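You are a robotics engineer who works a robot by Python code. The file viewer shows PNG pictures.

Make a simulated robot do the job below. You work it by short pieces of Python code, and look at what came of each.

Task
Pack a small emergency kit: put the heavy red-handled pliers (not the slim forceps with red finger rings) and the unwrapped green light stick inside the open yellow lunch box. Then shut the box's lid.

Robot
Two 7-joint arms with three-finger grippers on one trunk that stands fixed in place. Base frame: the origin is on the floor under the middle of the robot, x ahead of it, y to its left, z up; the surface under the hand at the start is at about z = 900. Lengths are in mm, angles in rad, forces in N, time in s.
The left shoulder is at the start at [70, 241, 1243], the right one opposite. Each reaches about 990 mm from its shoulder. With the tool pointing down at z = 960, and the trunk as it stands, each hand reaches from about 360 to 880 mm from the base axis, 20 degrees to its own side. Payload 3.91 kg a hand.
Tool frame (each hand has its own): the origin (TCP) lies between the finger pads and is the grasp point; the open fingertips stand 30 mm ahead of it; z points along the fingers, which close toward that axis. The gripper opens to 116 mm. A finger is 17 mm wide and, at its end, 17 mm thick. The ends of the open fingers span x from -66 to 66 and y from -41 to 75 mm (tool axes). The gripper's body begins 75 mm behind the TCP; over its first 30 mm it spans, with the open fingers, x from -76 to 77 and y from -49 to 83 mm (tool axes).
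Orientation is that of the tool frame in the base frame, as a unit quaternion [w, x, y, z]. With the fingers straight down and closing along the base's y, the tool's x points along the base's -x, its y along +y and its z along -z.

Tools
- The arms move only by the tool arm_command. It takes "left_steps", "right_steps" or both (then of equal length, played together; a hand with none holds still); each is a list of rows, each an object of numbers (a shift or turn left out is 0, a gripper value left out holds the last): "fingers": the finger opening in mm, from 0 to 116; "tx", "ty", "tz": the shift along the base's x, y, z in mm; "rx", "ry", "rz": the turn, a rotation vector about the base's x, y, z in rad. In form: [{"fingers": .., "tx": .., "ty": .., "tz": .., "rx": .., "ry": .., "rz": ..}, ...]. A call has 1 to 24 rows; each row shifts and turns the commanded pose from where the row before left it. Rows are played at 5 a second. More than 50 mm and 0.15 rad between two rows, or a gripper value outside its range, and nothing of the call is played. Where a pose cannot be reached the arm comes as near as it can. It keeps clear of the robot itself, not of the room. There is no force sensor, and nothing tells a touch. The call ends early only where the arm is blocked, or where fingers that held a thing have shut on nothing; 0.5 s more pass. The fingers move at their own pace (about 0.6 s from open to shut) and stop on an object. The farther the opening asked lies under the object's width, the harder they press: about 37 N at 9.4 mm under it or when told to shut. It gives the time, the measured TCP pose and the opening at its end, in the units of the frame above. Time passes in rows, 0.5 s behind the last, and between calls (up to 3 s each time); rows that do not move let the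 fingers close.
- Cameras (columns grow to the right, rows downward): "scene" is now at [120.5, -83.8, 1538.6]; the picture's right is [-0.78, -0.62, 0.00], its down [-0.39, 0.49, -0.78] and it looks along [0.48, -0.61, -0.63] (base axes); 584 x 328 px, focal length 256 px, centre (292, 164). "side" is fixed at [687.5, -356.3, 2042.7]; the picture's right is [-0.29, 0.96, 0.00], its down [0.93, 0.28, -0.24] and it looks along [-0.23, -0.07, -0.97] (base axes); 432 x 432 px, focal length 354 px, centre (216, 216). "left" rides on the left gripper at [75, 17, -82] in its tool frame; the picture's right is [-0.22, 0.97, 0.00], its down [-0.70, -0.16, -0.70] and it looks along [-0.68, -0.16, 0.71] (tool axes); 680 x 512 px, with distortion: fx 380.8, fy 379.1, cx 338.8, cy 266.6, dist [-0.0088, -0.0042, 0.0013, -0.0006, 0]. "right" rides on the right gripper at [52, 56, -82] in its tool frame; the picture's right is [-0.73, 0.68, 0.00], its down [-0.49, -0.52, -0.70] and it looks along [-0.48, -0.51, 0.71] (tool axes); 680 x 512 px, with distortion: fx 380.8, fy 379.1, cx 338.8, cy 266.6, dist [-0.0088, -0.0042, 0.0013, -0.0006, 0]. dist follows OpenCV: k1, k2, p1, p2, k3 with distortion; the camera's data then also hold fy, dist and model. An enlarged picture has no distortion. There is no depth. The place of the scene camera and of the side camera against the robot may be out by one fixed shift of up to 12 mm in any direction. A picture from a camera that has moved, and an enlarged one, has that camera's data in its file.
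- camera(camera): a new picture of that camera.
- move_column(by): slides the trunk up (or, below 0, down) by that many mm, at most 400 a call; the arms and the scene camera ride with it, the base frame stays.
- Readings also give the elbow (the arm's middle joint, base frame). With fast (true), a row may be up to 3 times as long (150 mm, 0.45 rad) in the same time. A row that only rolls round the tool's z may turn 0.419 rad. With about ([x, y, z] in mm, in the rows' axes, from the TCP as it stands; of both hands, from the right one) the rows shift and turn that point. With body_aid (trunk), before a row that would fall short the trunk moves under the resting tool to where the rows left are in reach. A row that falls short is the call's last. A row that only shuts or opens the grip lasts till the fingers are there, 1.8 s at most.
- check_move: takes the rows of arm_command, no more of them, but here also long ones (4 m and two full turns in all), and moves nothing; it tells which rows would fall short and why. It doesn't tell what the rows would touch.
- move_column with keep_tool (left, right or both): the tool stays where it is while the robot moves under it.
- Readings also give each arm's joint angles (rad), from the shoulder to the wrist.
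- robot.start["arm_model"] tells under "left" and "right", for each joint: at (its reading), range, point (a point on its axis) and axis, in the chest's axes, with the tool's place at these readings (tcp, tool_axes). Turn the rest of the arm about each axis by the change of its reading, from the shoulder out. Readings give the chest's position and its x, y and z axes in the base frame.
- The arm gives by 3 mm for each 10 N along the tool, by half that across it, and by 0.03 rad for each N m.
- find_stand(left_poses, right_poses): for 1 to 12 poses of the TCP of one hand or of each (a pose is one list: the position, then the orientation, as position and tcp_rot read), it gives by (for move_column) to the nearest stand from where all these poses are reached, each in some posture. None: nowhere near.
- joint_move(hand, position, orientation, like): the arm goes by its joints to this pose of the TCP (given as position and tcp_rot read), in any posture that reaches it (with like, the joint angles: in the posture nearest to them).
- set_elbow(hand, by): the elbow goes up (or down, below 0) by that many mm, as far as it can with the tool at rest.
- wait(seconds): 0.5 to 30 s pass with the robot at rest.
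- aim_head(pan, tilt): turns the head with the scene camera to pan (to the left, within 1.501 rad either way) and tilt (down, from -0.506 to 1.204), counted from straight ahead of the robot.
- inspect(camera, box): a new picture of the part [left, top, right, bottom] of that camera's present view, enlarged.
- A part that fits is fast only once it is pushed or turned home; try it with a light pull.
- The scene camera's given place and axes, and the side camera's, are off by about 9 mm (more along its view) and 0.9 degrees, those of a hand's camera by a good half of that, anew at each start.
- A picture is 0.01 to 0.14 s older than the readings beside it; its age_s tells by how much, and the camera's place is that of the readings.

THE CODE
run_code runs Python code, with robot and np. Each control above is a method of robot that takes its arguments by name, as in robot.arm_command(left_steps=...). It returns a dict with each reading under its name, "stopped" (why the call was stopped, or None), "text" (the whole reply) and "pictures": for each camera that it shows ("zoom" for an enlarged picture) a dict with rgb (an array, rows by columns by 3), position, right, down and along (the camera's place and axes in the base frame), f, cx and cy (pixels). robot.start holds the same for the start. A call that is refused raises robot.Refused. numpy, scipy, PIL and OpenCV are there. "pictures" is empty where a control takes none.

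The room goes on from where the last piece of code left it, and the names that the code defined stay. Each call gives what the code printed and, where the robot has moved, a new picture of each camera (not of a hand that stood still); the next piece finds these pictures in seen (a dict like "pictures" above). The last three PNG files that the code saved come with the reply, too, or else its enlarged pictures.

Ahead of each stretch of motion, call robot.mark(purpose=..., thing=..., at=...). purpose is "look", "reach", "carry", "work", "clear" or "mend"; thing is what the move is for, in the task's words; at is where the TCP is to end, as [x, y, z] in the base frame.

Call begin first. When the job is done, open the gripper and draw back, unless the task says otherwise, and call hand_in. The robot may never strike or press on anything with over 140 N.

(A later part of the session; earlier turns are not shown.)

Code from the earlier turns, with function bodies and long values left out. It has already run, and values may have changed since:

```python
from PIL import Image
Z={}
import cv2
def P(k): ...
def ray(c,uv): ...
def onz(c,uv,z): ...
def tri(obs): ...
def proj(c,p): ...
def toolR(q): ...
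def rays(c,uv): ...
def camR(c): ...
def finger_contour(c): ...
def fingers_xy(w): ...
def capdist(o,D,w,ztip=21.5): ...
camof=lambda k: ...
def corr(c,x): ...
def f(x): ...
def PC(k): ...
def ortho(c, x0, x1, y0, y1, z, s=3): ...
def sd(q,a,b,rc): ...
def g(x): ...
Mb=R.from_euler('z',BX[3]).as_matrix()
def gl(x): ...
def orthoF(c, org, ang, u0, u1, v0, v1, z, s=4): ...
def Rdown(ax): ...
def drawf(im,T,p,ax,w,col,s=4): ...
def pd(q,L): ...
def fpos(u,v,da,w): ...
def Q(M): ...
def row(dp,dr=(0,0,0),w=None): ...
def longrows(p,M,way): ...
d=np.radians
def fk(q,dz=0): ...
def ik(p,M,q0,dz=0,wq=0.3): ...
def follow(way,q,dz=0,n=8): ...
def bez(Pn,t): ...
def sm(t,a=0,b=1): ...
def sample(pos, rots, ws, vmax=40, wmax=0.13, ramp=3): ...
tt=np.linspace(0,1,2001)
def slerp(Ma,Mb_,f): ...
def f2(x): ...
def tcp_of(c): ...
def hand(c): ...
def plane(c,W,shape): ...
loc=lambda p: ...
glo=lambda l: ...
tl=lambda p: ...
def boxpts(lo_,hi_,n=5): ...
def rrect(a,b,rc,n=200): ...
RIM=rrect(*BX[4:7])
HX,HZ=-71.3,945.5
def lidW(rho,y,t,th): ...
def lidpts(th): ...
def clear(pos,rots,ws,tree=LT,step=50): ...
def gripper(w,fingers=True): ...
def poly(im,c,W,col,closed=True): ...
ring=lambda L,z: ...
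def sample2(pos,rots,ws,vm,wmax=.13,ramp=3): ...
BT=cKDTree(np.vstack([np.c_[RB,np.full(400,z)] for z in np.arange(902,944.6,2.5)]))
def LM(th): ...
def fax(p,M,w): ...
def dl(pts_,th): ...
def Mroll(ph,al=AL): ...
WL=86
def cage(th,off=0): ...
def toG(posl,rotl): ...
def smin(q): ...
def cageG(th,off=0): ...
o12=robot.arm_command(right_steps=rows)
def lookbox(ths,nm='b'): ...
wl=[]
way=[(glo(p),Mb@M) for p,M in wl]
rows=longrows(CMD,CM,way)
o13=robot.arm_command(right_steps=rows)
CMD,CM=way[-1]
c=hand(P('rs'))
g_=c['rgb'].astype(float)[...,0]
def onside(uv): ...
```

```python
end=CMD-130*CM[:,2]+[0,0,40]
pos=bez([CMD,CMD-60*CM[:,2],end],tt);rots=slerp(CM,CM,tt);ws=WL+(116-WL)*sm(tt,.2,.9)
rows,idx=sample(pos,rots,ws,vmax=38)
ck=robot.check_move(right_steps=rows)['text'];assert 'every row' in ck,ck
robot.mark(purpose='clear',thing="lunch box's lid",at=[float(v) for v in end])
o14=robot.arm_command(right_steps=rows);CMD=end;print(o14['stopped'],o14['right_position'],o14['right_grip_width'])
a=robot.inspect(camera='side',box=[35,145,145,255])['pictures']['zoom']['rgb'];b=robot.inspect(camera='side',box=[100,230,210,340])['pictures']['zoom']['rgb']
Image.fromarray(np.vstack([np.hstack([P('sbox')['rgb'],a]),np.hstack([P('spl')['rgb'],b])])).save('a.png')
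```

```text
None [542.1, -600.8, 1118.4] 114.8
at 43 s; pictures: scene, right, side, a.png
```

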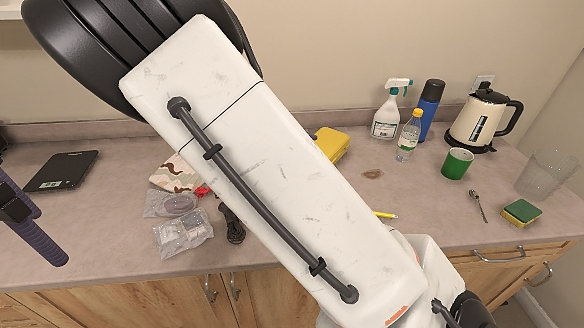

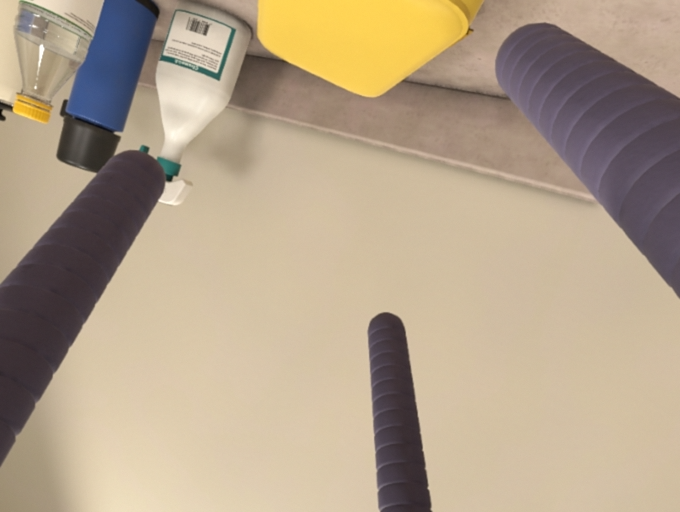

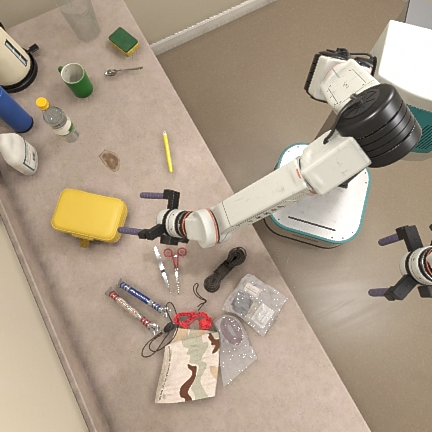

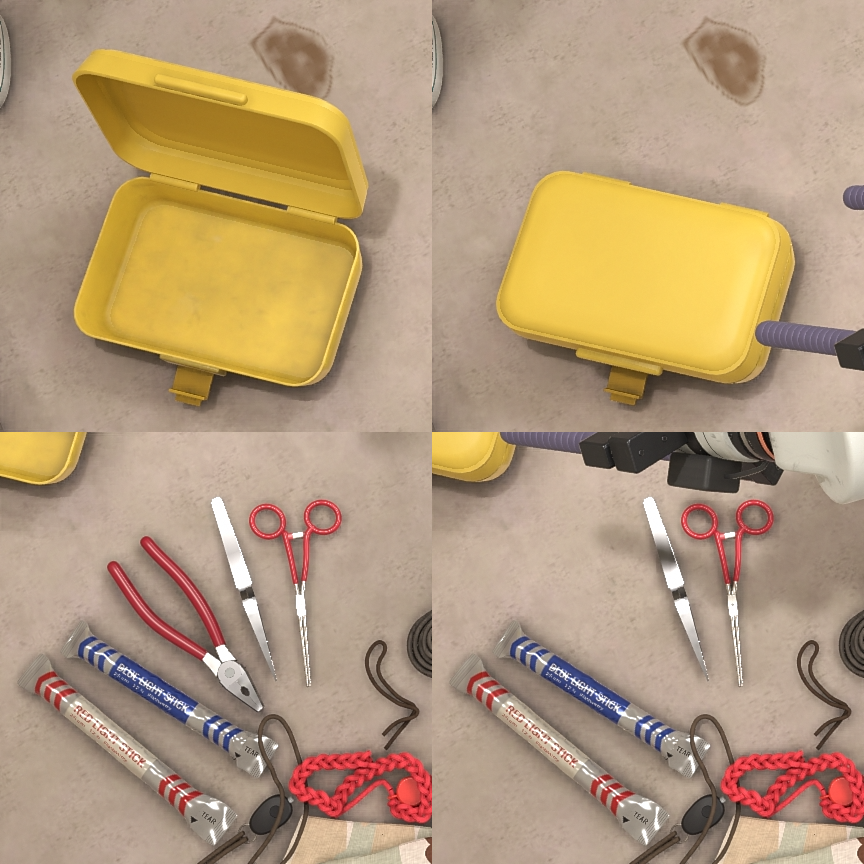

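Request:
hand_in()

```text
Handed in.
```

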